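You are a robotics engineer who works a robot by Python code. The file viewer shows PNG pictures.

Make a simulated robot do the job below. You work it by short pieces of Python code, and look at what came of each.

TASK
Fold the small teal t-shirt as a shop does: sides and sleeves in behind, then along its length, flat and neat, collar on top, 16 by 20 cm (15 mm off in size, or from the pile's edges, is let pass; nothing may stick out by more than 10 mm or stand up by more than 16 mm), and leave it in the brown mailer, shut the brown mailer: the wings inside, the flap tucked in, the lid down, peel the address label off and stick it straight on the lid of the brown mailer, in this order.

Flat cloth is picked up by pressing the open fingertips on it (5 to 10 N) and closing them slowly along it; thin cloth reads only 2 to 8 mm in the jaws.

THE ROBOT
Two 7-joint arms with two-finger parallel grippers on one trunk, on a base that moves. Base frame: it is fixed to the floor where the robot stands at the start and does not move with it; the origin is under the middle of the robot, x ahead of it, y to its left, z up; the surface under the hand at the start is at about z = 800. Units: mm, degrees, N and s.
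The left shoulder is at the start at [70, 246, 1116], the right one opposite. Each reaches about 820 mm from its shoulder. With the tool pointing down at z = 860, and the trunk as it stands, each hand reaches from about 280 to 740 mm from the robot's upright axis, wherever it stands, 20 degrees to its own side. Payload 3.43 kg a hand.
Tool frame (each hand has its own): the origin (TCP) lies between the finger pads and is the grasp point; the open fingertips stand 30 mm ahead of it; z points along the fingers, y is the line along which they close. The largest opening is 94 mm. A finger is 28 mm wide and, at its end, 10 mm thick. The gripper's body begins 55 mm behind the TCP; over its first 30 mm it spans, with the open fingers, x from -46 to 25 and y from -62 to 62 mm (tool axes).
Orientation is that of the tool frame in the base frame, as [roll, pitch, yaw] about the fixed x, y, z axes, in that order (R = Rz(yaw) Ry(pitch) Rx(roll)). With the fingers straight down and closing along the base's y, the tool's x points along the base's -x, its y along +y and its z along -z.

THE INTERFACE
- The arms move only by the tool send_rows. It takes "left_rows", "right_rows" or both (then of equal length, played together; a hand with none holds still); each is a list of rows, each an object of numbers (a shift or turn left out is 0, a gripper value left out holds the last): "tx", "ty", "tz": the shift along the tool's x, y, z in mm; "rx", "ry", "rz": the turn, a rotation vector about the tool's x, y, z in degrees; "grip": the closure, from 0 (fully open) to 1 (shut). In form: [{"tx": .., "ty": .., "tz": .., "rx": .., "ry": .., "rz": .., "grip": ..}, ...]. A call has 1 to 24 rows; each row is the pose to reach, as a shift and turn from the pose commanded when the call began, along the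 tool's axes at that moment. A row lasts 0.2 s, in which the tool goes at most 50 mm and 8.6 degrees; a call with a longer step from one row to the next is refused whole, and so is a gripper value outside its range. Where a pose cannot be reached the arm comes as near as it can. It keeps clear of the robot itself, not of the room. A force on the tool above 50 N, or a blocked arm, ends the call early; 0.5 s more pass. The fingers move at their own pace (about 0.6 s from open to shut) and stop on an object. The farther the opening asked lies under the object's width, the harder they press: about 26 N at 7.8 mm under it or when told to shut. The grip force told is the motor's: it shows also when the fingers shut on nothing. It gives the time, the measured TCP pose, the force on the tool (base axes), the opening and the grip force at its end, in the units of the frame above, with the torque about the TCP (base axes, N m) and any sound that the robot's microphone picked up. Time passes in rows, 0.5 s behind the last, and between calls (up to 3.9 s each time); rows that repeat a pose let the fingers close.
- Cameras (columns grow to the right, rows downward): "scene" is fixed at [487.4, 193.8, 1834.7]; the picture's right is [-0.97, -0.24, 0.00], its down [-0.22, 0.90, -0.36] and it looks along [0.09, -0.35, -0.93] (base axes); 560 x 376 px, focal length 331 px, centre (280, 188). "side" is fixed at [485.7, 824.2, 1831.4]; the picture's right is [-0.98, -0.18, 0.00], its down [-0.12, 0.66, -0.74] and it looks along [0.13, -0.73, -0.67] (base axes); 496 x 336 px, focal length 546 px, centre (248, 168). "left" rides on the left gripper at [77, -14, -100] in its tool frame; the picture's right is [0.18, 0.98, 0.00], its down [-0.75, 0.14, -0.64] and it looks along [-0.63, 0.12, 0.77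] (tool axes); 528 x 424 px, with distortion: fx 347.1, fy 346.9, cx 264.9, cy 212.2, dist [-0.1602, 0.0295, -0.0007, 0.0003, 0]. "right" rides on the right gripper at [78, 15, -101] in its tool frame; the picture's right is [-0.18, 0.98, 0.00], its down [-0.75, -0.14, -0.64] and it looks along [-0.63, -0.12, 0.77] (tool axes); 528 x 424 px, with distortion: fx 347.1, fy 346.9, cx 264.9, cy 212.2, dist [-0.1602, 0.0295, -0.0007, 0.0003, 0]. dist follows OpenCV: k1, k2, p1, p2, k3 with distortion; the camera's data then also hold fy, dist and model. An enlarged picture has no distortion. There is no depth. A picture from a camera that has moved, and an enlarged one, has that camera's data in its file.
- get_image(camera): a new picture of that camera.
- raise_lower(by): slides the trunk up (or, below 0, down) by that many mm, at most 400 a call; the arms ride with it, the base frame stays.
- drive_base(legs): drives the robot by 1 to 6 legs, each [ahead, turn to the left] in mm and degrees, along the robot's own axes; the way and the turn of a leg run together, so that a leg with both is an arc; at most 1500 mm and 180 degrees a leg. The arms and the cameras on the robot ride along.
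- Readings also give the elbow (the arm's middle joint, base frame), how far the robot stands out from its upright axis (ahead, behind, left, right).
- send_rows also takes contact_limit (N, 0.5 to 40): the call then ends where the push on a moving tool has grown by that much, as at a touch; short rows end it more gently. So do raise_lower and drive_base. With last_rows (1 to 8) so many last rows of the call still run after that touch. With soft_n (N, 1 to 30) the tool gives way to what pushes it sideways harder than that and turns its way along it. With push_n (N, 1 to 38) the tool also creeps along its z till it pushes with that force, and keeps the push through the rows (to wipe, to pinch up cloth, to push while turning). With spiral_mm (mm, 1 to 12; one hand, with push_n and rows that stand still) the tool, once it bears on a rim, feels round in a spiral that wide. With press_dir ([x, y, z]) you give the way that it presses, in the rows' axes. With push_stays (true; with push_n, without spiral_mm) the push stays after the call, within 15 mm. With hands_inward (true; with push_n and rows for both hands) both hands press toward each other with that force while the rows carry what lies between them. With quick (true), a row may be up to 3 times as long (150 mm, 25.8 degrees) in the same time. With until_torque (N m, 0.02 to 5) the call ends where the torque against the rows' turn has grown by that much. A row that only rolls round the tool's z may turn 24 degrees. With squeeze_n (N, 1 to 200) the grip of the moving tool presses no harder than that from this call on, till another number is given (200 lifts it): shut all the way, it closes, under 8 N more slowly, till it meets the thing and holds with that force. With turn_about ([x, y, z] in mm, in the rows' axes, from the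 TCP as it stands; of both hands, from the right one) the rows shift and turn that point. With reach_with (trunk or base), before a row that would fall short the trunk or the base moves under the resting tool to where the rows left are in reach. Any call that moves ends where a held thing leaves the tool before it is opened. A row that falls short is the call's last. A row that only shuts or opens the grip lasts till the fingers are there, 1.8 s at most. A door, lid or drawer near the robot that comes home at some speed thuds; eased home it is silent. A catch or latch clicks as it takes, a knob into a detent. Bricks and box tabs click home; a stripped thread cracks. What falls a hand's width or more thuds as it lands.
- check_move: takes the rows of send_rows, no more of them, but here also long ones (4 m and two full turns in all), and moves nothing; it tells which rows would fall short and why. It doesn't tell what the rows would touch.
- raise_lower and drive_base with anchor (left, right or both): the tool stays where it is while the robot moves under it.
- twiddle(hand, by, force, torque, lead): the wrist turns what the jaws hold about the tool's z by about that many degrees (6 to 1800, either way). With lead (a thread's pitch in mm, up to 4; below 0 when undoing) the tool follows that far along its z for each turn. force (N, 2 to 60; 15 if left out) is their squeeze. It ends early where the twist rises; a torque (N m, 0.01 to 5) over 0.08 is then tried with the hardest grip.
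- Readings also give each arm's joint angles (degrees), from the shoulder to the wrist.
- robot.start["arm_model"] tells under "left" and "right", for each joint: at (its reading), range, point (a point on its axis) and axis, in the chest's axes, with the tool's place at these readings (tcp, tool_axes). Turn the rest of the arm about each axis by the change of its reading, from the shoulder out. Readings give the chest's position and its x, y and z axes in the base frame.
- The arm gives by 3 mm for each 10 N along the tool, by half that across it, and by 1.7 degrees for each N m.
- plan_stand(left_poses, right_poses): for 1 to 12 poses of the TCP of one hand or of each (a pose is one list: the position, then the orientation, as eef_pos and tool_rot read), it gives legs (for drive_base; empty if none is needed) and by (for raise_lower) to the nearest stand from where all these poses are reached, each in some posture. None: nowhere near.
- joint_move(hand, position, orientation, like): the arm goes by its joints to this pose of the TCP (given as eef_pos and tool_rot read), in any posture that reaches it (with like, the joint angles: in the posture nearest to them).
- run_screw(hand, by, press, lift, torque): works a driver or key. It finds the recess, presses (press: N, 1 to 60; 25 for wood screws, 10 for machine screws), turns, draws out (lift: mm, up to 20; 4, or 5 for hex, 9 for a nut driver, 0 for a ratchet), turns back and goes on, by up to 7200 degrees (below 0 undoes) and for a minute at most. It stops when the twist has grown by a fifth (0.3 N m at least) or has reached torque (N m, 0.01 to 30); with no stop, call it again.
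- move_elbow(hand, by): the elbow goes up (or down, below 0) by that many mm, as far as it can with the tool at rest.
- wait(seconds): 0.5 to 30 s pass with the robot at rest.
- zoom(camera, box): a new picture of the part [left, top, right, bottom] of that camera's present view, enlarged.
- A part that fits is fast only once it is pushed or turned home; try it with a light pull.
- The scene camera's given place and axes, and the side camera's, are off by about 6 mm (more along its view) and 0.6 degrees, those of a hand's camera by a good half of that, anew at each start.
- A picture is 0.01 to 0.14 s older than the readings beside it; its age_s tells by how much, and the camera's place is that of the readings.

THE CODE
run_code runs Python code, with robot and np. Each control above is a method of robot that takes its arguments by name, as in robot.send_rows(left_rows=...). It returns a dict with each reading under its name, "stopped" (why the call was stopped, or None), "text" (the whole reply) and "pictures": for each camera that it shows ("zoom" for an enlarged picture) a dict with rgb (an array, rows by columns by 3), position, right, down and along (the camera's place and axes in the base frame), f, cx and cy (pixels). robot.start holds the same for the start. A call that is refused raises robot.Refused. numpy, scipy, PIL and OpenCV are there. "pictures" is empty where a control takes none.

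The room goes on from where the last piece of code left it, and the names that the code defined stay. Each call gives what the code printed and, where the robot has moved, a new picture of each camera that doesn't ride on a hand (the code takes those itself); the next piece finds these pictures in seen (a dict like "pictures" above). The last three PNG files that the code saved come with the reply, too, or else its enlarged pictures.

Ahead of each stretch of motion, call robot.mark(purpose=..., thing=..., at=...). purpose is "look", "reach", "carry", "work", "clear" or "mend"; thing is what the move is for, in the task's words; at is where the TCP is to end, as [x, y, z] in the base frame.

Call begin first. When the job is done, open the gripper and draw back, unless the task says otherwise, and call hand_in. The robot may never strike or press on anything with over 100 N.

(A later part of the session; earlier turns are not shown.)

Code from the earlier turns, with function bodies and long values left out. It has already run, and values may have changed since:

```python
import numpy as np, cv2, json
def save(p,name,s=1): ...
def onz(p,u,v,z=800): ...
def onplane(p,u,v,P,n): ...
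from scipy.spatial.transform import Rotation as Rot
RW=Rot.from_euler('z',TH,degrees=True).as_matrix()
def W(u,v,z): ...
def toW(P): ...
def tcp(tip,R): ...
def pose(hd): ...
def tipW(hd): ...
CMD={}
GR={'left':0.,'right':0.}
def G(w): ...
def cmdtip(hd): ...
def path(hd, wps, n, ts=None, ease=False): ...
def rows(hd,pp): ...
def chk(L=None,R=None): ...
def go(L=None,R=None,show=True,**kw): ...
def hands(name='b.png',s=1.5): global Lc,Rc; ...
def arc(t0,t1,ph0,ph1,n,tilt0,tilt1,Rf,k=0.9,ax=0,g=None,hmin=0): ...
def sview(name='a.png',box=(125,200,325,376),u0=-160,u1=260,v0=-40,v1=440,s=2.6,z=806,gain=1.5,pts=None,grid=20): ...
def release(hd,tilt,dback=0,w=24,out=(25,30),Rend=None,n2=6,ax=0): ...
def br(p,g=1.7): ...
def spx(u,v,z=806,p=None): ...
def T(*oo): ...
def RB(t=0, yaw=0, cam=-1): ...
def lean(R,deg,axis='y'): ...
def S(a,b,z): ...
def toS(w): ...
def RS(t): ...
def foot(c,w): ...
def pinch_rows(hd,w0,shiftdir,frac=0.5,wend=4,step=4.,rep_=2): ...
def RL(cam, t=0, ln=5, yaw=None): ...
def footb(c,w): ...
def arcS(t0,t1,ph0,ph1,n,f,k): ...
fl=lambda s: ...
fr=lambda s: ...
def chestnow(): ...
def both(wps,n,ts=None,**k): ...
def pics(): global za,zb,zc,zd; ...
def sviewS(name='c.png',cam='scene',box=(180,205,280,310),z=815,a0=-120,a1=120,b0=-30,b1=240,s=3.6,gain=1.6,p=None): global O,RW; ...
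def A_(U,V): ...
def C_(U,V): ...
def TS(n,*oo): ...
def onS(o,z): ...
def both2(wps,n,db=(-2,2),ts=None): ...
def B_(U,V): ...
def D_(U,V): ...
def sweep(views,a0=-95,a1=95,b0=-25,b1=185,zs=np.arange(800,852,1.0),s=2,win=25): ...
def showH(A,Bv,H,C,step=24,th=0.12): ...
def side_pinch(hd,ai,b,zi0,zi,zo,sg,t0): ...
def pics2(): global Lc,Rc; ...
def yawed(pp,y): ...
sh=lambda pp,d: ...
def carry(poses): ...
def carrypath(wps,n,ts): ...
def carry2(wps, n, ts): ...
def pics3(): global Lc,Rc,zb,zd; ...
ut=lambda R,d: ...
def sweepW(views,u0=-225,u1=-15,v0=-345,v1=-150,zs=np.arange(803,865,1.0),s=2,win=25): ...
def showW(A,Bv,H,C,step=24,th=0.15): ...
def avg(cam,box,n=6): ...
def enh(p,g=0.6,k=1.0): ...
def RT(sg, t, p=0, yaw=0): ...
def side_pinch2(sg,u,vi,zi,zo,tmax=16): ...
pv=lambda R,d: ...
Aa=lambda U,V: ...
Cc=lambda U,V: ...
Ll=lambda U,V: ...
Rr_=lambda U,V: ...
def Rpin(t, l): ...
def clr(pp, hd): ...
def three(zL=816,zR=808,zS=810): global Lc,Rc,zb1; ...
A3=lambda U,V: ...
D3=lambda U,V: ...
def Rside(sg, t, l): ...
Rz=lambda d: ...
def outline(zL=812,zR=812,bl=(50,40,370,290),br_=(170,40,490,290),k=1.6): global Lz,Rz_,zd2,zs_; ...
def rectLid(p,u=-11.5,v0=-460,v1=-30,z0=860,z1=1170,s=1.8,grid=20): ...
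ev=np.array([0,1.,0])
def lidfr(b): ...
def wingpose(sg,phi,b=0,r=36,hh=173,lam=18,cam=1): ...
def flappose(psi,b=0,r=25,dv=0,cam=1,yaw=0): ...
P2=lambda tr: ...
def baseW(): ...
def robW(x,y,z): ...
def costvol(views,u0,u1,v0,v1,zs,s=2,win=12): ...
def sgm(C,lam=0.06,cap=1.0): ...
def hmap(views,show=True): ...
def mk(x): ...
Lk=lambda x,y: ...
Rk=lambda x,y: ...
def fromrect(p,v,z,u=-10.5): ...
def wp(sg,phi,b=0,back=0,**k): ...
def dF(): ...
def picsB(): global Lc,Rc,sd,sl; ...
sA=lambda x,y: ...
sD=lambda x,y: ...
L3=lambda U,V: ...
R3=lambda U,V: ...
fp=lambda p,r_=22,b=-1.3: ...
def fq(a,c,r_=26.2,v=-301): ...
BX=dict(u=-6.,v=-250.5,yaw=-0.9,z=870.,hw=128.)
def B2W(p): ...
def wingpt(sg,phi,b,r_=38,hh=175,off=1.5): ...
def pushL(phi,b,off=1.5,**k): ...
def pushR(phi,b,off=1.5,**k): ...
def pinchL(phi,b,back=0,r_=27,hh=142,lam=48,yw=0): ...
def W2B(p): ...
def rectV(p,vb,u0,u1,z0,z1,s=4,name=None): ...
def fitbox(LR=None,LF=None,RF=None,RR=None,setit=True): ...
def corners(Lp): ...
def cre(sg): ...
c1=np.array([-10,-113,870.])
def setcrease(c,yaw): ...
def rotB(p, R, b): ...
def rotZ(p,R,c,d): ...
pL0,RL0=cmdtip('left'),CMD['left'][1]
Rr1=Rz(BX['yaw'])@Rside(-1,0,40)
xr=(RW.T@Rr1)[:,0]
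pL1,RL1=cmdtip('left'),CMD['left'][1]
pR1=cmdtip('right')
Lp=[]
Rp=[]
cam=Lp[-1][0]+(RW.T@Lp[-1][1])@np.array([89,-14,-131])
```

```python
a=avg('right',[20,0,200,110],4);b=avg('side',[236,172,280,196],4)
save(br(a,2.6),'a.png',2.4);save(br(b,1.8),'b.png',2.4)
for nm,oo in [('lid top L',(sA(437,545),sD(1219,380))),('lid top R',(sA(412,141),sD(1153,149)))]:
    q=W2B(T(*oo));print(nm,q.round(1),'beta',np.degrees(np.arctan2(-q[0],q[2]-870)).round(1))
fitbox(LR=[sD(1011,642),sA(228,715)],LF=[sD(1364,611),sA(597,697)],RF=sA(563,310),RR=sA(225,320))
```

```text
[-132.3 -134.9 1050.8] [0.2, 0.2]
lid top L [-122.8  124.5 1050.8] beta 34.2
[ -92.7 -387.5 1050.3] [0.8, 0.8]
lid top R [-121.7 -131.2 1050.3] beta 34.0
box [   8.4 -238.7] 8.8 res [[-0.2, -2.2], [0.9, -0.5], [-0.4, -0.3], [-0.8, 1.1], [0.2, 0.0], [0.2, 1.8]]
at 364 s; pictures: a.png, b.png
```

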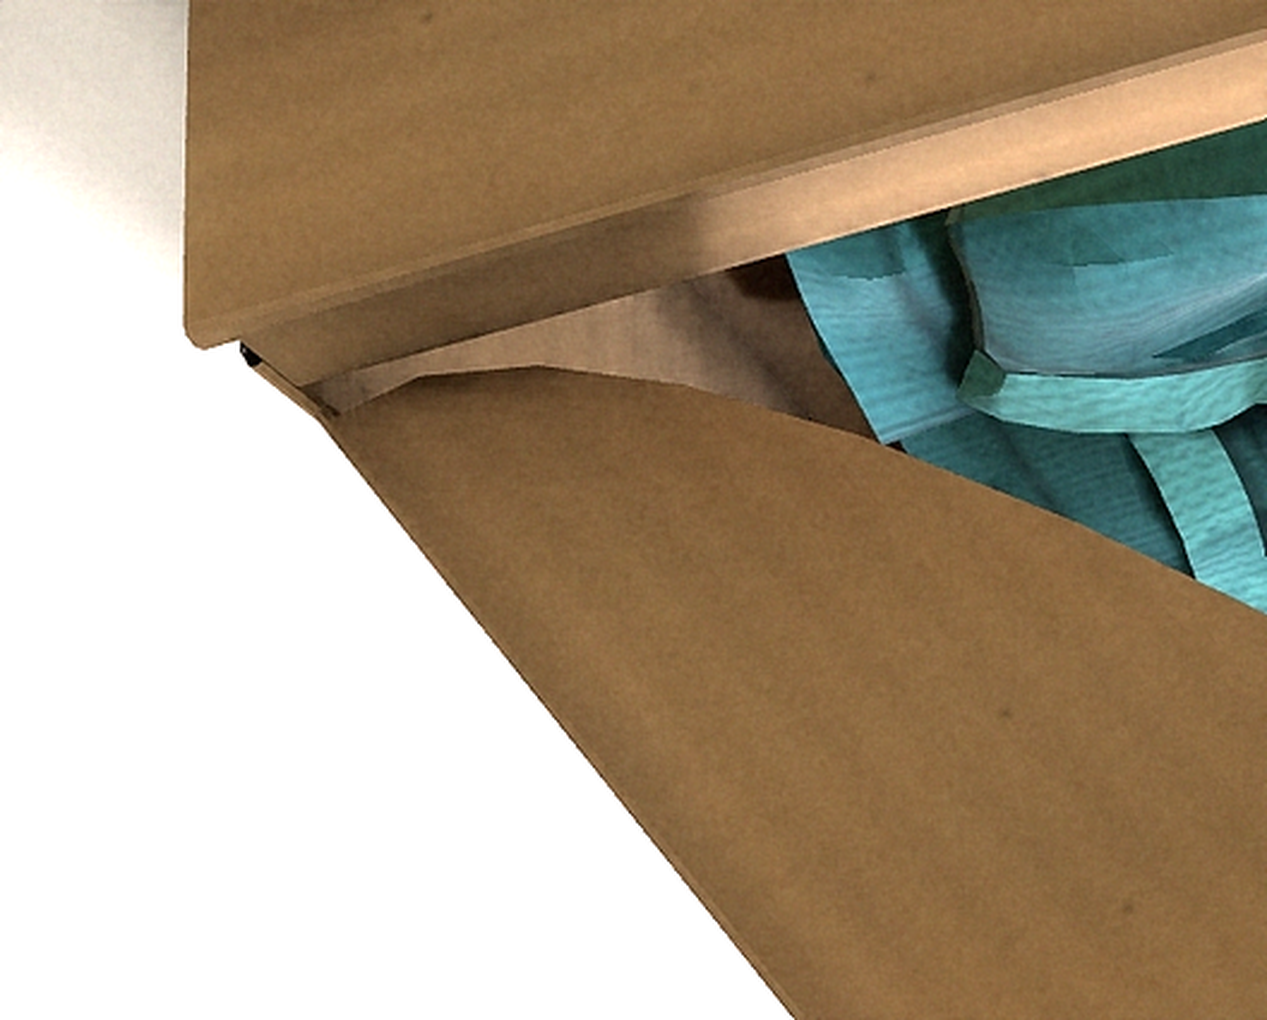

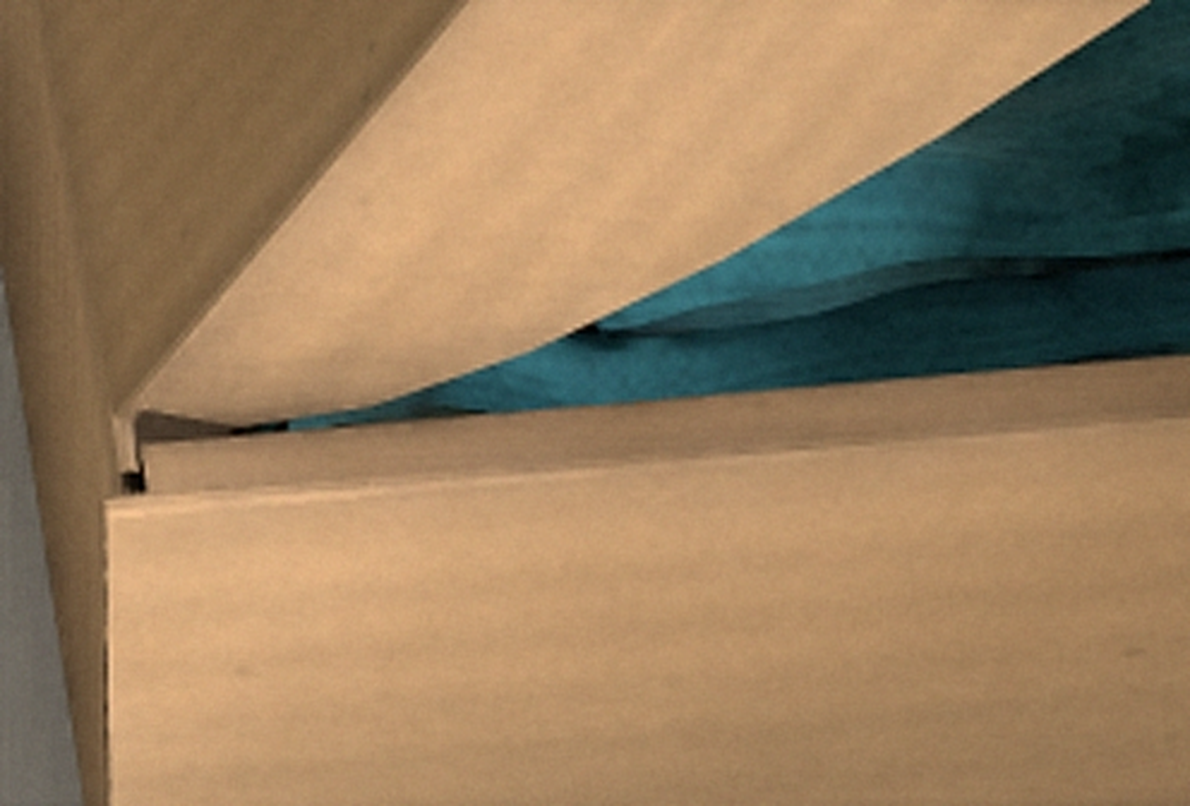

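```python
def onv(o,vb): return W2B(toW(onplane(*o,W(*B2W([0,vb,900])),RW@Rz(BX['yaw'])@ev))).round(1)
A_=lambda x,y:(a,x/2.4,y/2.4);B_=lambda x,y:(b,x/2.4,y/2.4)
print('wall in',[W2B(toW(onz(*A_(*q),871.5))).round(1) for q in[(310,385),(790,252),(1267,120)]])
print('wall out',[W2B(toW(onz(*A_(*q),871.5))).round(1) for q in[(260,340),(700,195),(1267,52)]])
for vb in(-128,-131): print(vb,[onv(A_(*q),vb).tolist() for q in[(340,412),(420,376),(540,366),(680,384),(850,432),(1080,522)]])
print('L wall in',[W2B(toW(onz(*B_(*q),871.5))).round(1) for q in[(150,443),(1189,355)]])
for vb in(125,128): print(vb,[onv(B_(*q),vb).tolist() for q in[(137,410),(240,424),(380,405),(530,352),(730,257)]])
pL1,RL1=cmdtip('left'),CMD['left'][1]
chk([rotB(pL1,RL1,b_)+(G(3),) for b_ in(2,4,6,8,10,12)])
print([(j['range'],j['at']) for j in robot.start['arm_model']['left']['joints']] if 'joints' in robot.start['arm_model']['left'] else robot.start['arm_model']['left'])
```

```text
wall in [array([  -4.9, -131.2,  871.5]), array([ -57.2, -131.3,  871.5]), array([-104.9, -131.5,  871.5])]
wall out [array([  -5.3, -137.3,  871.5]), array([ -53.5, -139.4,  871.5]), array([-107.4, -137.9,  871.5])]
-128 [[-5.3, -128.0, 872.2], [-14.5, -128.0, 870.6], [-27.9, -128.0, 873.1], [-43.0, -128.0, 879.2], [-60.4, -128.0, 889.2], [-82.5, -128.0, 904.4]]
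-131 [[-8.1, -131.0, 875.3], [-17.1, -131.0, 873.7], [-30.2, -131.0, 876.2], [-45.0, -131.0, 882.2], [-62.1, -131.0, 891.9], [-83.8, -131.0, 906.8]]
L wall in [array([ -4.2, 133.5, 871.5]), array([-103. ,  133.1,  871.5])]
125 [[-3.9, 125.0, 867.8], [-13.6, 125.0, 864.8], [-27.0, 125.0, 865.8], [-41.3, 125.0, 871.1], [-60.2, 125.0, 881.3]]
128 [[-3.6, 128.0, 870.6], [-13.3, 128.0, 867.7], [-26.6, 128.0, 868.7], [-40.8, 128.0, 874.0], [-59.7, 128.0, 884.2]]
every row is in reach
{'at': [151.77, 20.05, 49.81, 106.21, -10.8, -85.92, 80.38], 'range': [[-66.0, 170.0], [-23.0, 147.0], [-147.0, 147.0], [2.0, 144.0], [-164.0, 164.0], [-164.0, 164.0], [-172.0, 172.0]], 'point': [[69.8, 177.2, 0.1], [69.8, 246.4, 0.0], [108.4, 276.2, 71.9], [219.0, 324.5, 237.5], [295.3, 244.3, 228.1], [418.3, 65.8, 159.3], [418.4, 65.8, 104.3]], 'axis': [[0.0, -1.0, 0.0002], [-0.8812, 0.0001, 0.4728], [-0.4442, -0.3429, -0.8277], [0.5685, 0.6061, -0.5562], [-0.541, 0.7848, 0.3023], [-0.8547, -0.144, 0.4987], [-0.0018, 0.0003, 1.0]], 'slides': [False, False, False, False, False, False, False], 'tcp': [418.6, 65.7, -30.7], 'tool_axes': [[-1.0, 0.0008, -0.0018], [0.0008, 1.0, -0.0003], [0.0018, -0.0003, -1.0]]}
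at 364 s; pictures: scene, side
```

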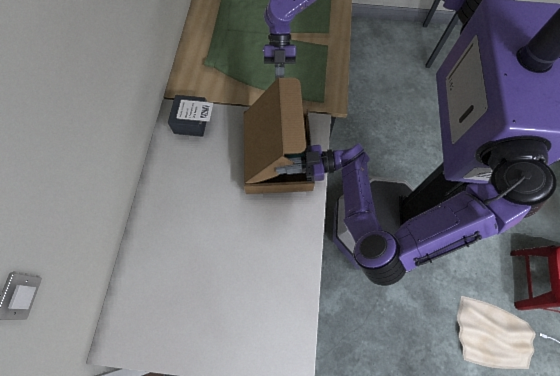

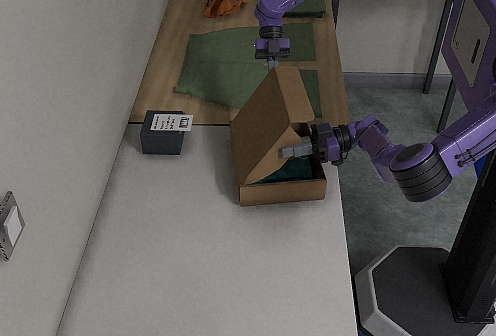

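```python
c=avg('right',[350,100,450,190],3);save(br(c,1.3),'a.png',2)
P,Rm=pose('left')
for nm,o in [('front corner',R3(1378,218)),('low corner',R3(1407,205)),('upper',R3(1396,247))]:
    for vb in(95,110,125):
        q=onv(o,vb);print(nm,q,'radius',np.hypot(q[0],q[2]-870).round(1))
print('wall corner',onv(R3(1347,199),139.5))
```

```text
front corner [-235.9   95.   904.3] radius 238.4
front corner [-239.4  110.   899.4] radius 241.2
front corner [-242.9  125.   894.4] radius 244.1
low corner [-259.    95.   897.9] radius 260.5
low corner [-263.4  110.   892.7] radius 264.4
low corner [-267.9  125.   887.5] radius 268.5
upper [-244.3   95.   928.2] radius 251.1
upper [-248.2  110.   924.3] radius 254.1
upper [-252.   125.   920.3] radius 257.0
wall corner [-224.5  139.5  868.9]
at 364 s; pictures: a.png
```

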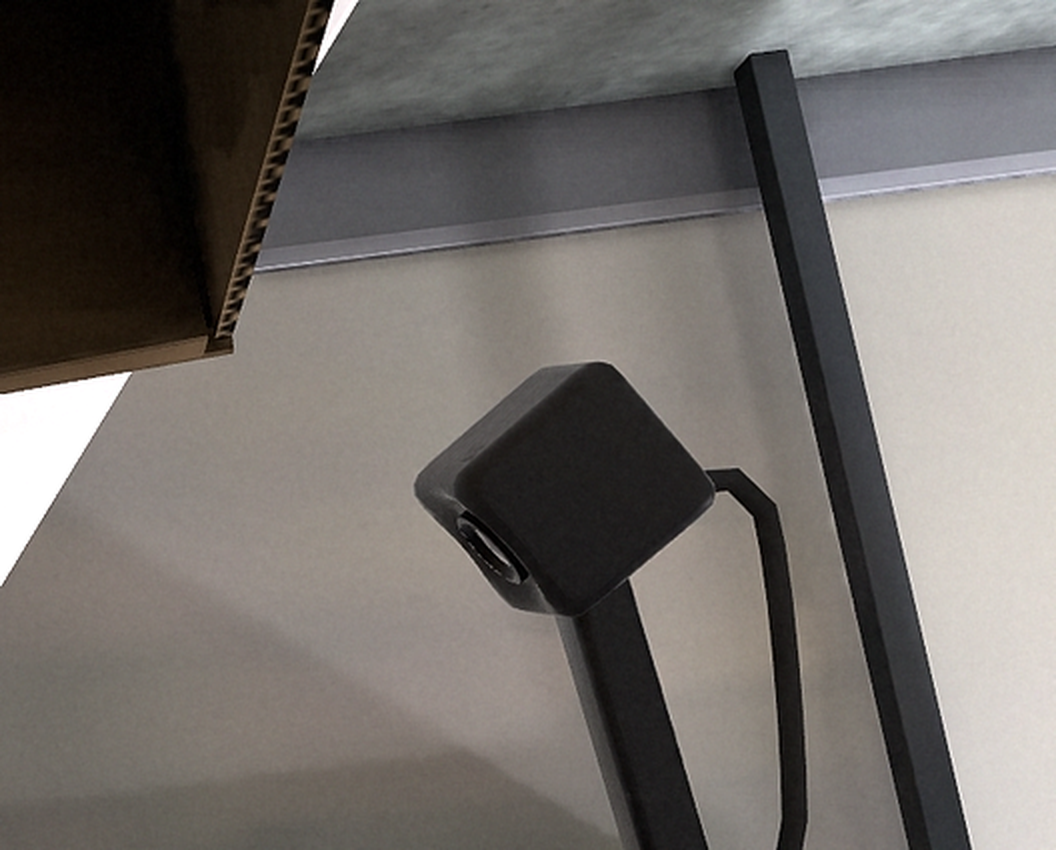

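```python
pL1,RL1=cmdtip('left'),CMD['left'][1];pR1=cmdtip('right')
Lp=[];Rp=[]
for b_ in(3,6,9,11.5):
    Lp.append(rotB(pL1,RL1,b_)+(G(3),));Rp.append((rotB(pR1,None,b_)[0],Rr1,GR['right']))
robot.mark(purpose="work",thing="wings and lid of the brown mailer",at=[float(x) for x in tcp(W(*Lp[-1][0]),Lp[-1][1])])
if chk(Lp,Rp):
    go(Lp,Rp,contact_limit=12);picsB()
```

```text
every row is in reach
t 365.7 stopped: None base [67.1, -399.7, 8.4] chest z 1253.1
  extra {"left joints allow a turn about the tool's z of": [360.0, 0.0], "right joints allow a turn about the tool's z of": [280.0, -120.0], 'stops so far': 1}
  left tip [-130.1 -130.8  950.7] z [0.98 0.17 0.07] x [ 0.08 -0.01 -1.  ] F [ 7.6 -0.3  0.2] w 6.9 gf 20.6 q [67, 26, 57, 103, -164, -131, 172] elb [-352.  103. 1134.]
  right tip [-113.1 -395.   952.2] z [-0.07  0.64 -0.77] x [ 0.09 -0.76 -0.64] F [-0.7 -4.4  0.5] w 0.0 gf 18.6 q [94, 45, 63, 81, -21, -64, -68] elb [-369. -681. 1253.]
at 366 s; pictures: scene, side, b.png, a.png
```

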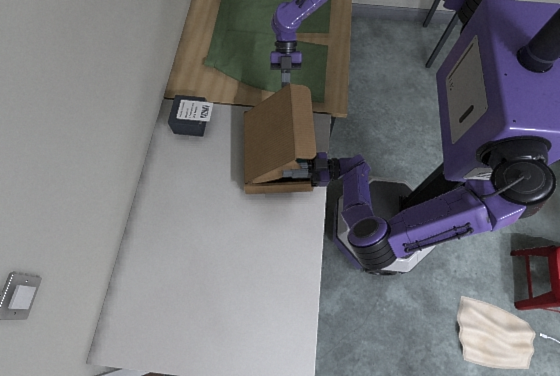

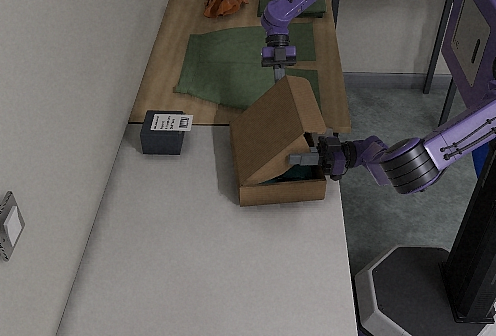

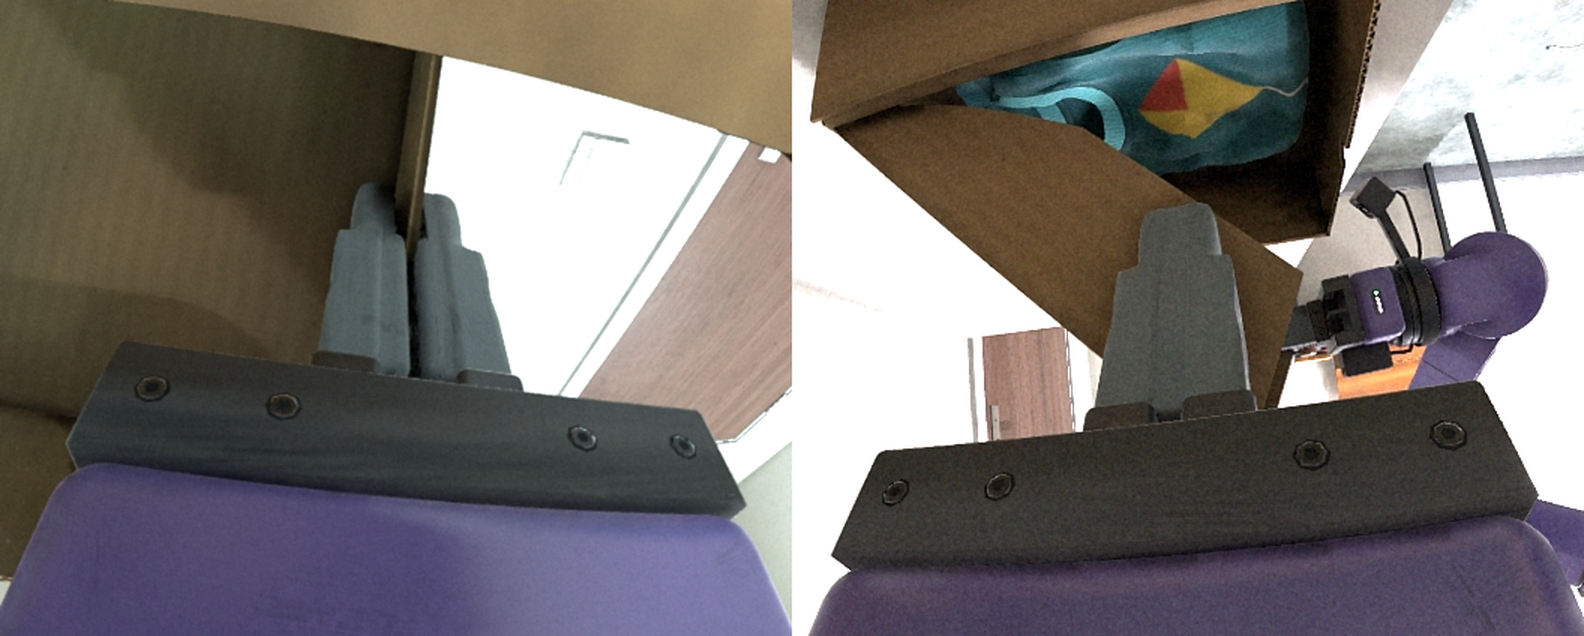

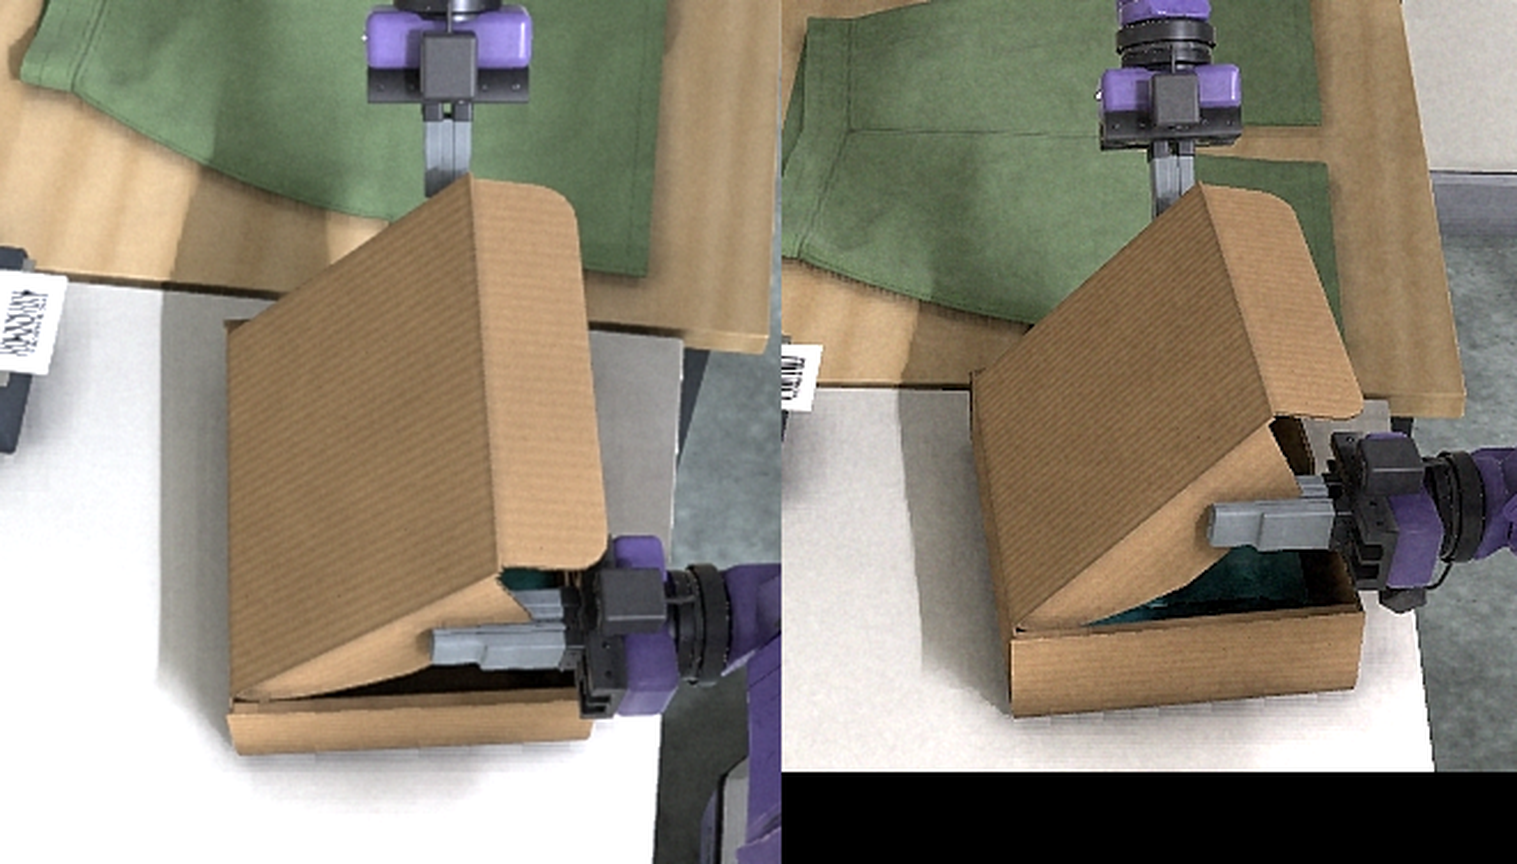

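```python
a=avg('right',[0,30,220,130],3);save(br(a,2.6),'a.png',2.4)
for nm,oo in [('lid top L',(sA(500,569),sD(1273,416))),('lid top R',(sA(469,174),sD(1200,181))),('flap tip R',(sA(577,222),sD(1298,217)))]:
    q=W2B(T(*oo));print(nm,q.round(1),'beta',np.degrees(np.arctan2(-q[0],q[2]-870)).round(1),np.hypot(q[0],q[2]-870).round(1))
fitbox(LR=[sD(1011,642),sA(228,715)],LF=[sD(1364,612)],RR=[sA(224,320),sD(970,372)],setit=False)
Rr2=Rz(BX['yaw'])@Rside(-1,0,20)
def lidpress(b,h=85,vb=-15,R=None,off=0.5):
    R=Rr2 if R is None else R;Rr=RW.T@R;b=np.radians(b)
    c=B2W([-h*np.sin(b)+off*np.cos(b),vb,870+h*np.cos(b)+off*np.sin(b)])
    return c-9*Rr[:,1]*np.sign(-Rr[0,1])-12.5*Rr[:,0]
print(W2B(lidpress(46)),W2B(lidpress(90)),W2B(tipW('right')))
Rp=path('right',[(B2W([-112,-168,980]),Rz(BX['yaw'])@Rside(-1,0,34),None),(B2W([-58,-120,988]),Rz(BX['yaw'])@Rside(-1,0,24),None),(lidpress(46)+Rz(BX['yaw'])@np.array([6,-14,18.]),Rr2,None),(lidpress(46,off=1),Rr2,None)],11,ts=[3,5.5,8.5,11])
print([W2B(t).round(0).tolist() for t,_,_ in Rp]);chk(None,Rp)
```

```text
[-165.5 -139.6 1021.7] [0.2, 0.2]
lid top L [-156.6  124.6 1021.7] beta 45.9 218.0
[-125.4 -388.6 1025.4] [0.5, 0.5]
lid top R [-155.2 -127.5 1025.4] beta 45.0 219.6
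[-191.1 -376.9 1006.2] [1.2, 1.2]
flap tip R [-218.3 -105.9 1006.2] beta 58.0 257.3
box [   8.5 -238. ] 8.8 res [[-0.0, -1.5], [1.0, 0.2], [-0.4, -0.5], [-0.4, 2.4], [-0.3, -0.7]]
[-51.79655384  -3.25384224 933.68088318] [-76.          -3.25384224 874.77525179] [-144.01868485 -135.7913379   952.1850805 ]
[[-137.0, -155.0, 964.0], [-126.0, -165.0, 973.0], [-112.0, -168.0, 980.0], [-89.0, -158.0, 985.0], [-64.0, -134.0, 988.0], [-56.0, -104.0, 986.0], [-50.0, -62.0, 973.0], [-46.0, -26.0, 957.0], [-46.0, -13.0, 947.0], [-48.0, -6.0, 940.0], [-51.0, -3.0, 934.0]]
every row is in reach
at 366 s; pictures: scene, side, a.png
```

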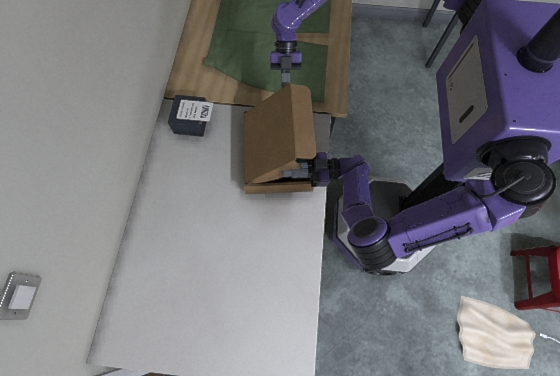

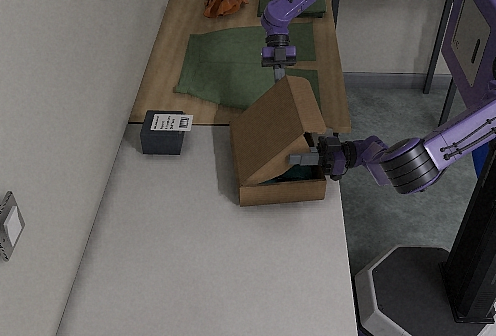

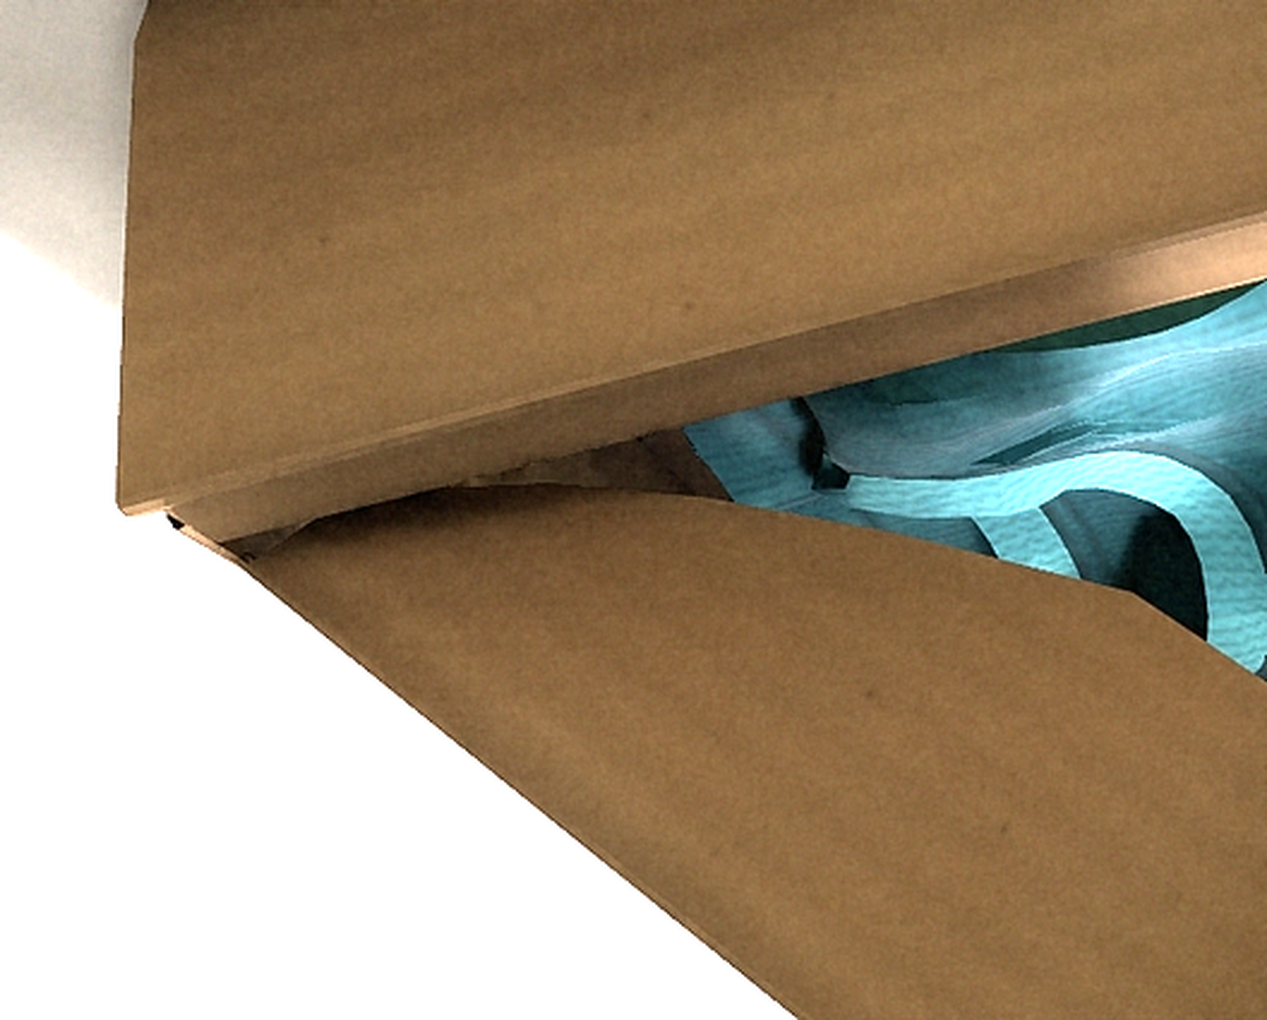

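```python
robot.mark(purpose="reach",thing="lid of the brown mailer",at=[float(x) for x in tcp(W(*Rp[-1][0]),Rp[-1][1])])
go(None,Rp);picsB()
```

```text
t 368.5 stopped: None base [67.0, -399.7, 8.4] chest z 1253.0
  extra {"right joints allow a turn about the tool's z of": [240.0, -130.0], 'stops so far': 1}
  left tip [-130.  -131.2  951. ] z [0.98 0.17 0.07] x [ 0.07 -0.01 -1.  ] F [ 6.6 -3.2 -0.9] w 6.9 gf 20.2 q [68, 26, 57, 103, -164, -130, 172] elb [-352.  103. 1134.]
  right tip [ -42.1 -250.   934.3] z [-0.05  0.34 -0.94] x [ 0.14 -0.93 -0.34] F [ 0.8 -1.2  0.9] w 0.0 gf 17.6 q [92, 4, 57, 45, -24, -72, -51] elb [-303. -489. 1248.]
at 368 s; pictures: scene, side, b.png, a.png
```

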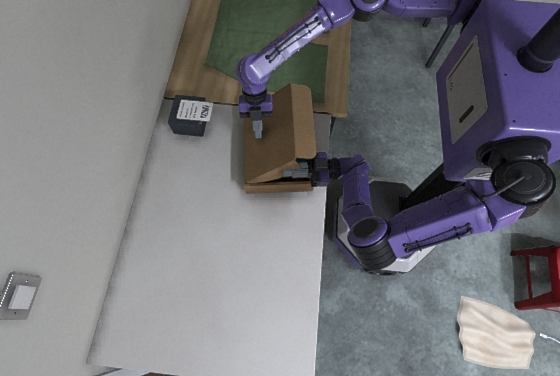

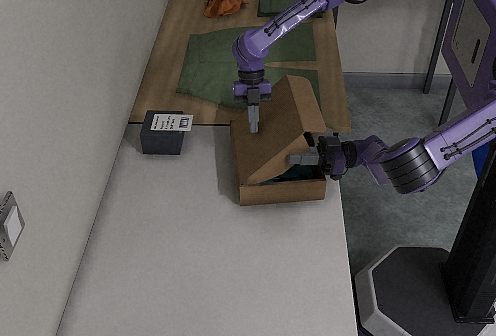

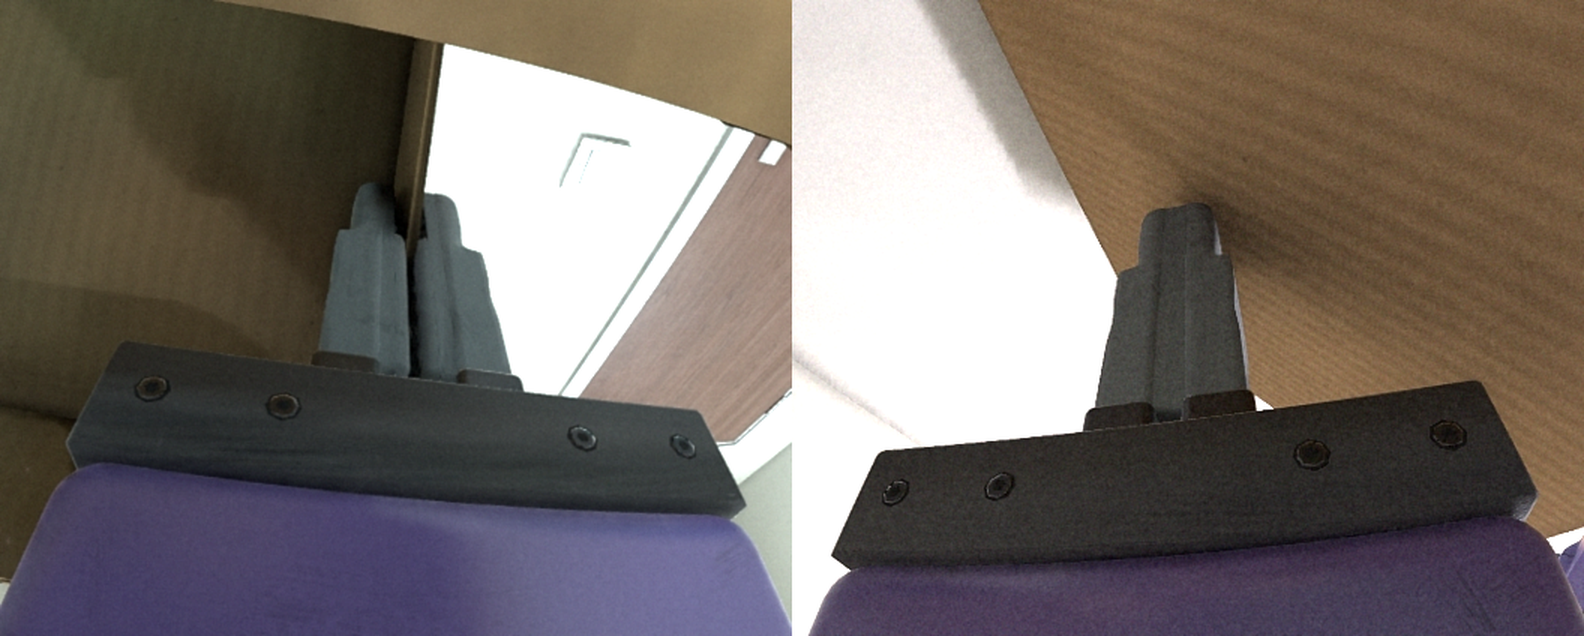

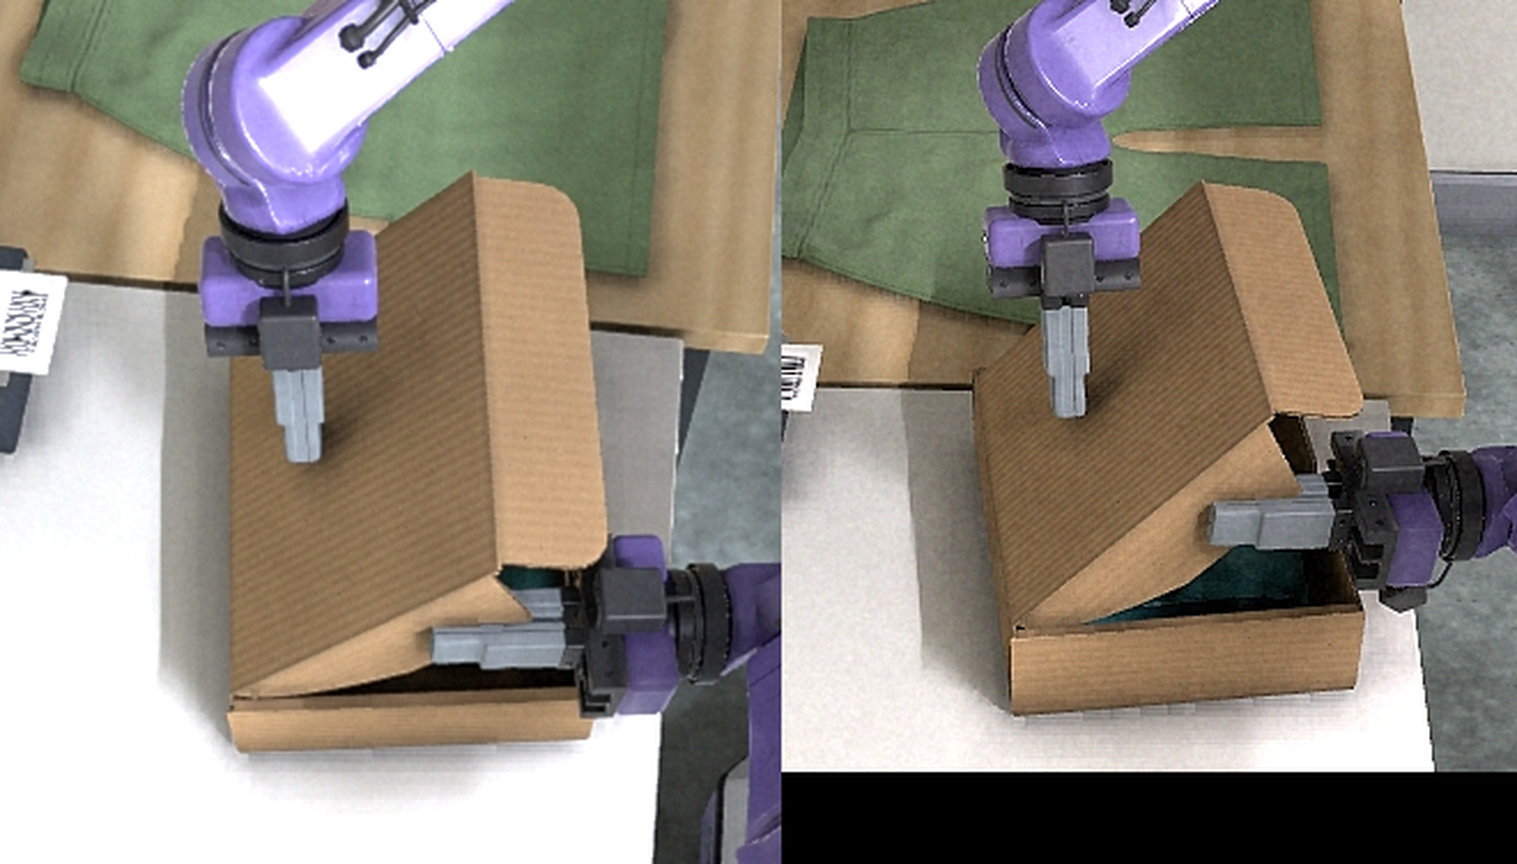

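```python
fitbox(LR=[sD(1011,639),sA(228,711)],LF=[sD(1364,610)],RR=[sD(974,371)])
Rb=lambda t,y=0:Rz(BX['yaw']+y)@RB(t)
RLf=Rb(28)
def flappt(b,bend,r_=42,vb=0,off=0.0):
    bb=np.radians(b);g=np.radians(b+bend)
    return B2W([-218*np.sin(bb)-r_*np.sin(g)+off*np.cos(g),vb,870+218*np.cos(bb)+r_*np.cos(g)+off*np.sin(g)])
def flappush(b,bend,r_=42,vb=0,off=1.0,R=None):
    R=RLf if R is None else R
    return flappt(b,bend,r_,vb,off)+13*(RW.T@R)[:,0]
q0=W2B(cmdtip('left'));print(q0)
Lp=path('left',[(B2W(q0+[0,4,0]),None,36),(B2W([-200,134,952]),Rb(90,-3),36),(B2W([-265,118,972]),Rb(74,-8),24),(B2W([-268,55,1003]),Rb(48,-5),8),(flappush(58,60,r_=36,off=16),RLf,0)],16,ts=[2,5,8,12,16])
pr0=cmdtip('right');Rp=[]
for i in range(16):
    b_=46+12*np.clip((i-8)/6,0,1);Rp.append((lidpress(b_,off=1) if i>8 else pr0,Rr2,GR['right']))
print([W2B(t).round(0).tolist() for t,_,_ in Lp]);print([W2B(t).round(0).tolist() for t,_,_ in Rp[7:]]);chk(Lp,Rp)
```

```text
box [   7.5 -239.8] 8.5 res [[-0.5, -0.5], [0.3, 1.1], [-0.7, 0.7], [0.9, -1.3]]
[-120.12737151  128.06985633  950.59160389]
[[-120.0, 131.0, 951.0], [-120.0, 132.0, 951.0], [-136.0, 133.0, 951.0], [-169.0, 134.0, 951.0], [-200.0, 134.0, 952.0], [-227.0, 132.0, 956.0], [-253.0, 127.0, 964.0], [-265.0, 118.0, 972.0], [-266.0, 105.0, 981.0], [-268.0, 88.0, 991.0], [-268.0, 71.0, 999.0], [-268.0, 55.0, 1003.0], [-265.0, 41.0, 1001.0], [-258.0, 27.0, 997.0], [-248.0, 13.0, 989.0], [-236.0, -0.0, 977.0]]
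[[-50.0, -3.0, 934.0], [-50.0, -3.0, 934.0], [-54.0, -3.0, 932.0], [-56.0, -3.0, 930.0], [-57.0, -3.0, 927.0], [-59.0, -3.0, 925.0], [-61.0, -3.0, 923.0], [-63.0, -3.0, 920.0], [-63.0, -3.0, 920.0]]
every row is in reach
at 368 s; pictures: scene, side
```

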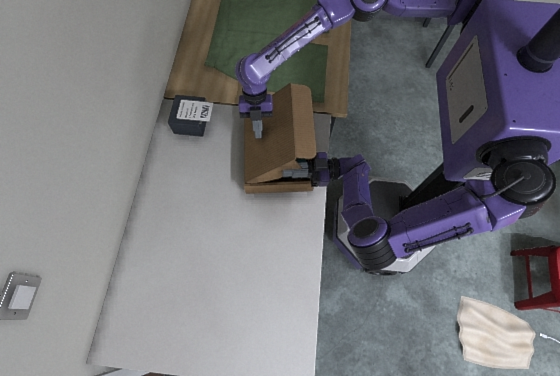

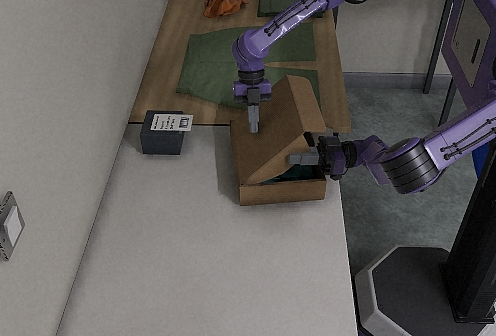

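```python
robot.mark(purpose="reach",thing="flap of the brown mailer",at=[float(x) for x in tcp(W(*Lp[-1][0]),Lp[-1][1])])
go(Lp,Rp);picsB()
```

```text
t 372.3 stopped: None base [67.0, -399.7, 8.4] chest z 1253.2
  extra {"left joints allow a turn about the tool's z of": [310.0, -30.0], "right joints allow a turn about the tool's z of": [250.0, -130.0], 'stops so far': 1}
  left tip [-226.3 -274.3  976.5] z [ 0.46  0.07 -0.88] x [-0.87 -0.13 -0.47] F [ 2.4 -0.9 -0.5] w 0.0 gf 19.2 q [58, 14, 102, 112, -96, -136, 143] elb [-347.   38. 1106.]
  right tip [ -53.9 -251.7  922.5] z [-0.06  0.34 -0.94] x [ 0.14 -0.93 -0.34] F [0.1 1.2 5.8] w 0.0 gf 17.3 q [93, 6, 56, 50, -26, -68, -51] elb [-302. -500. 1250.]
at 372 s; pictures: scene, side, b.png, a.png
```

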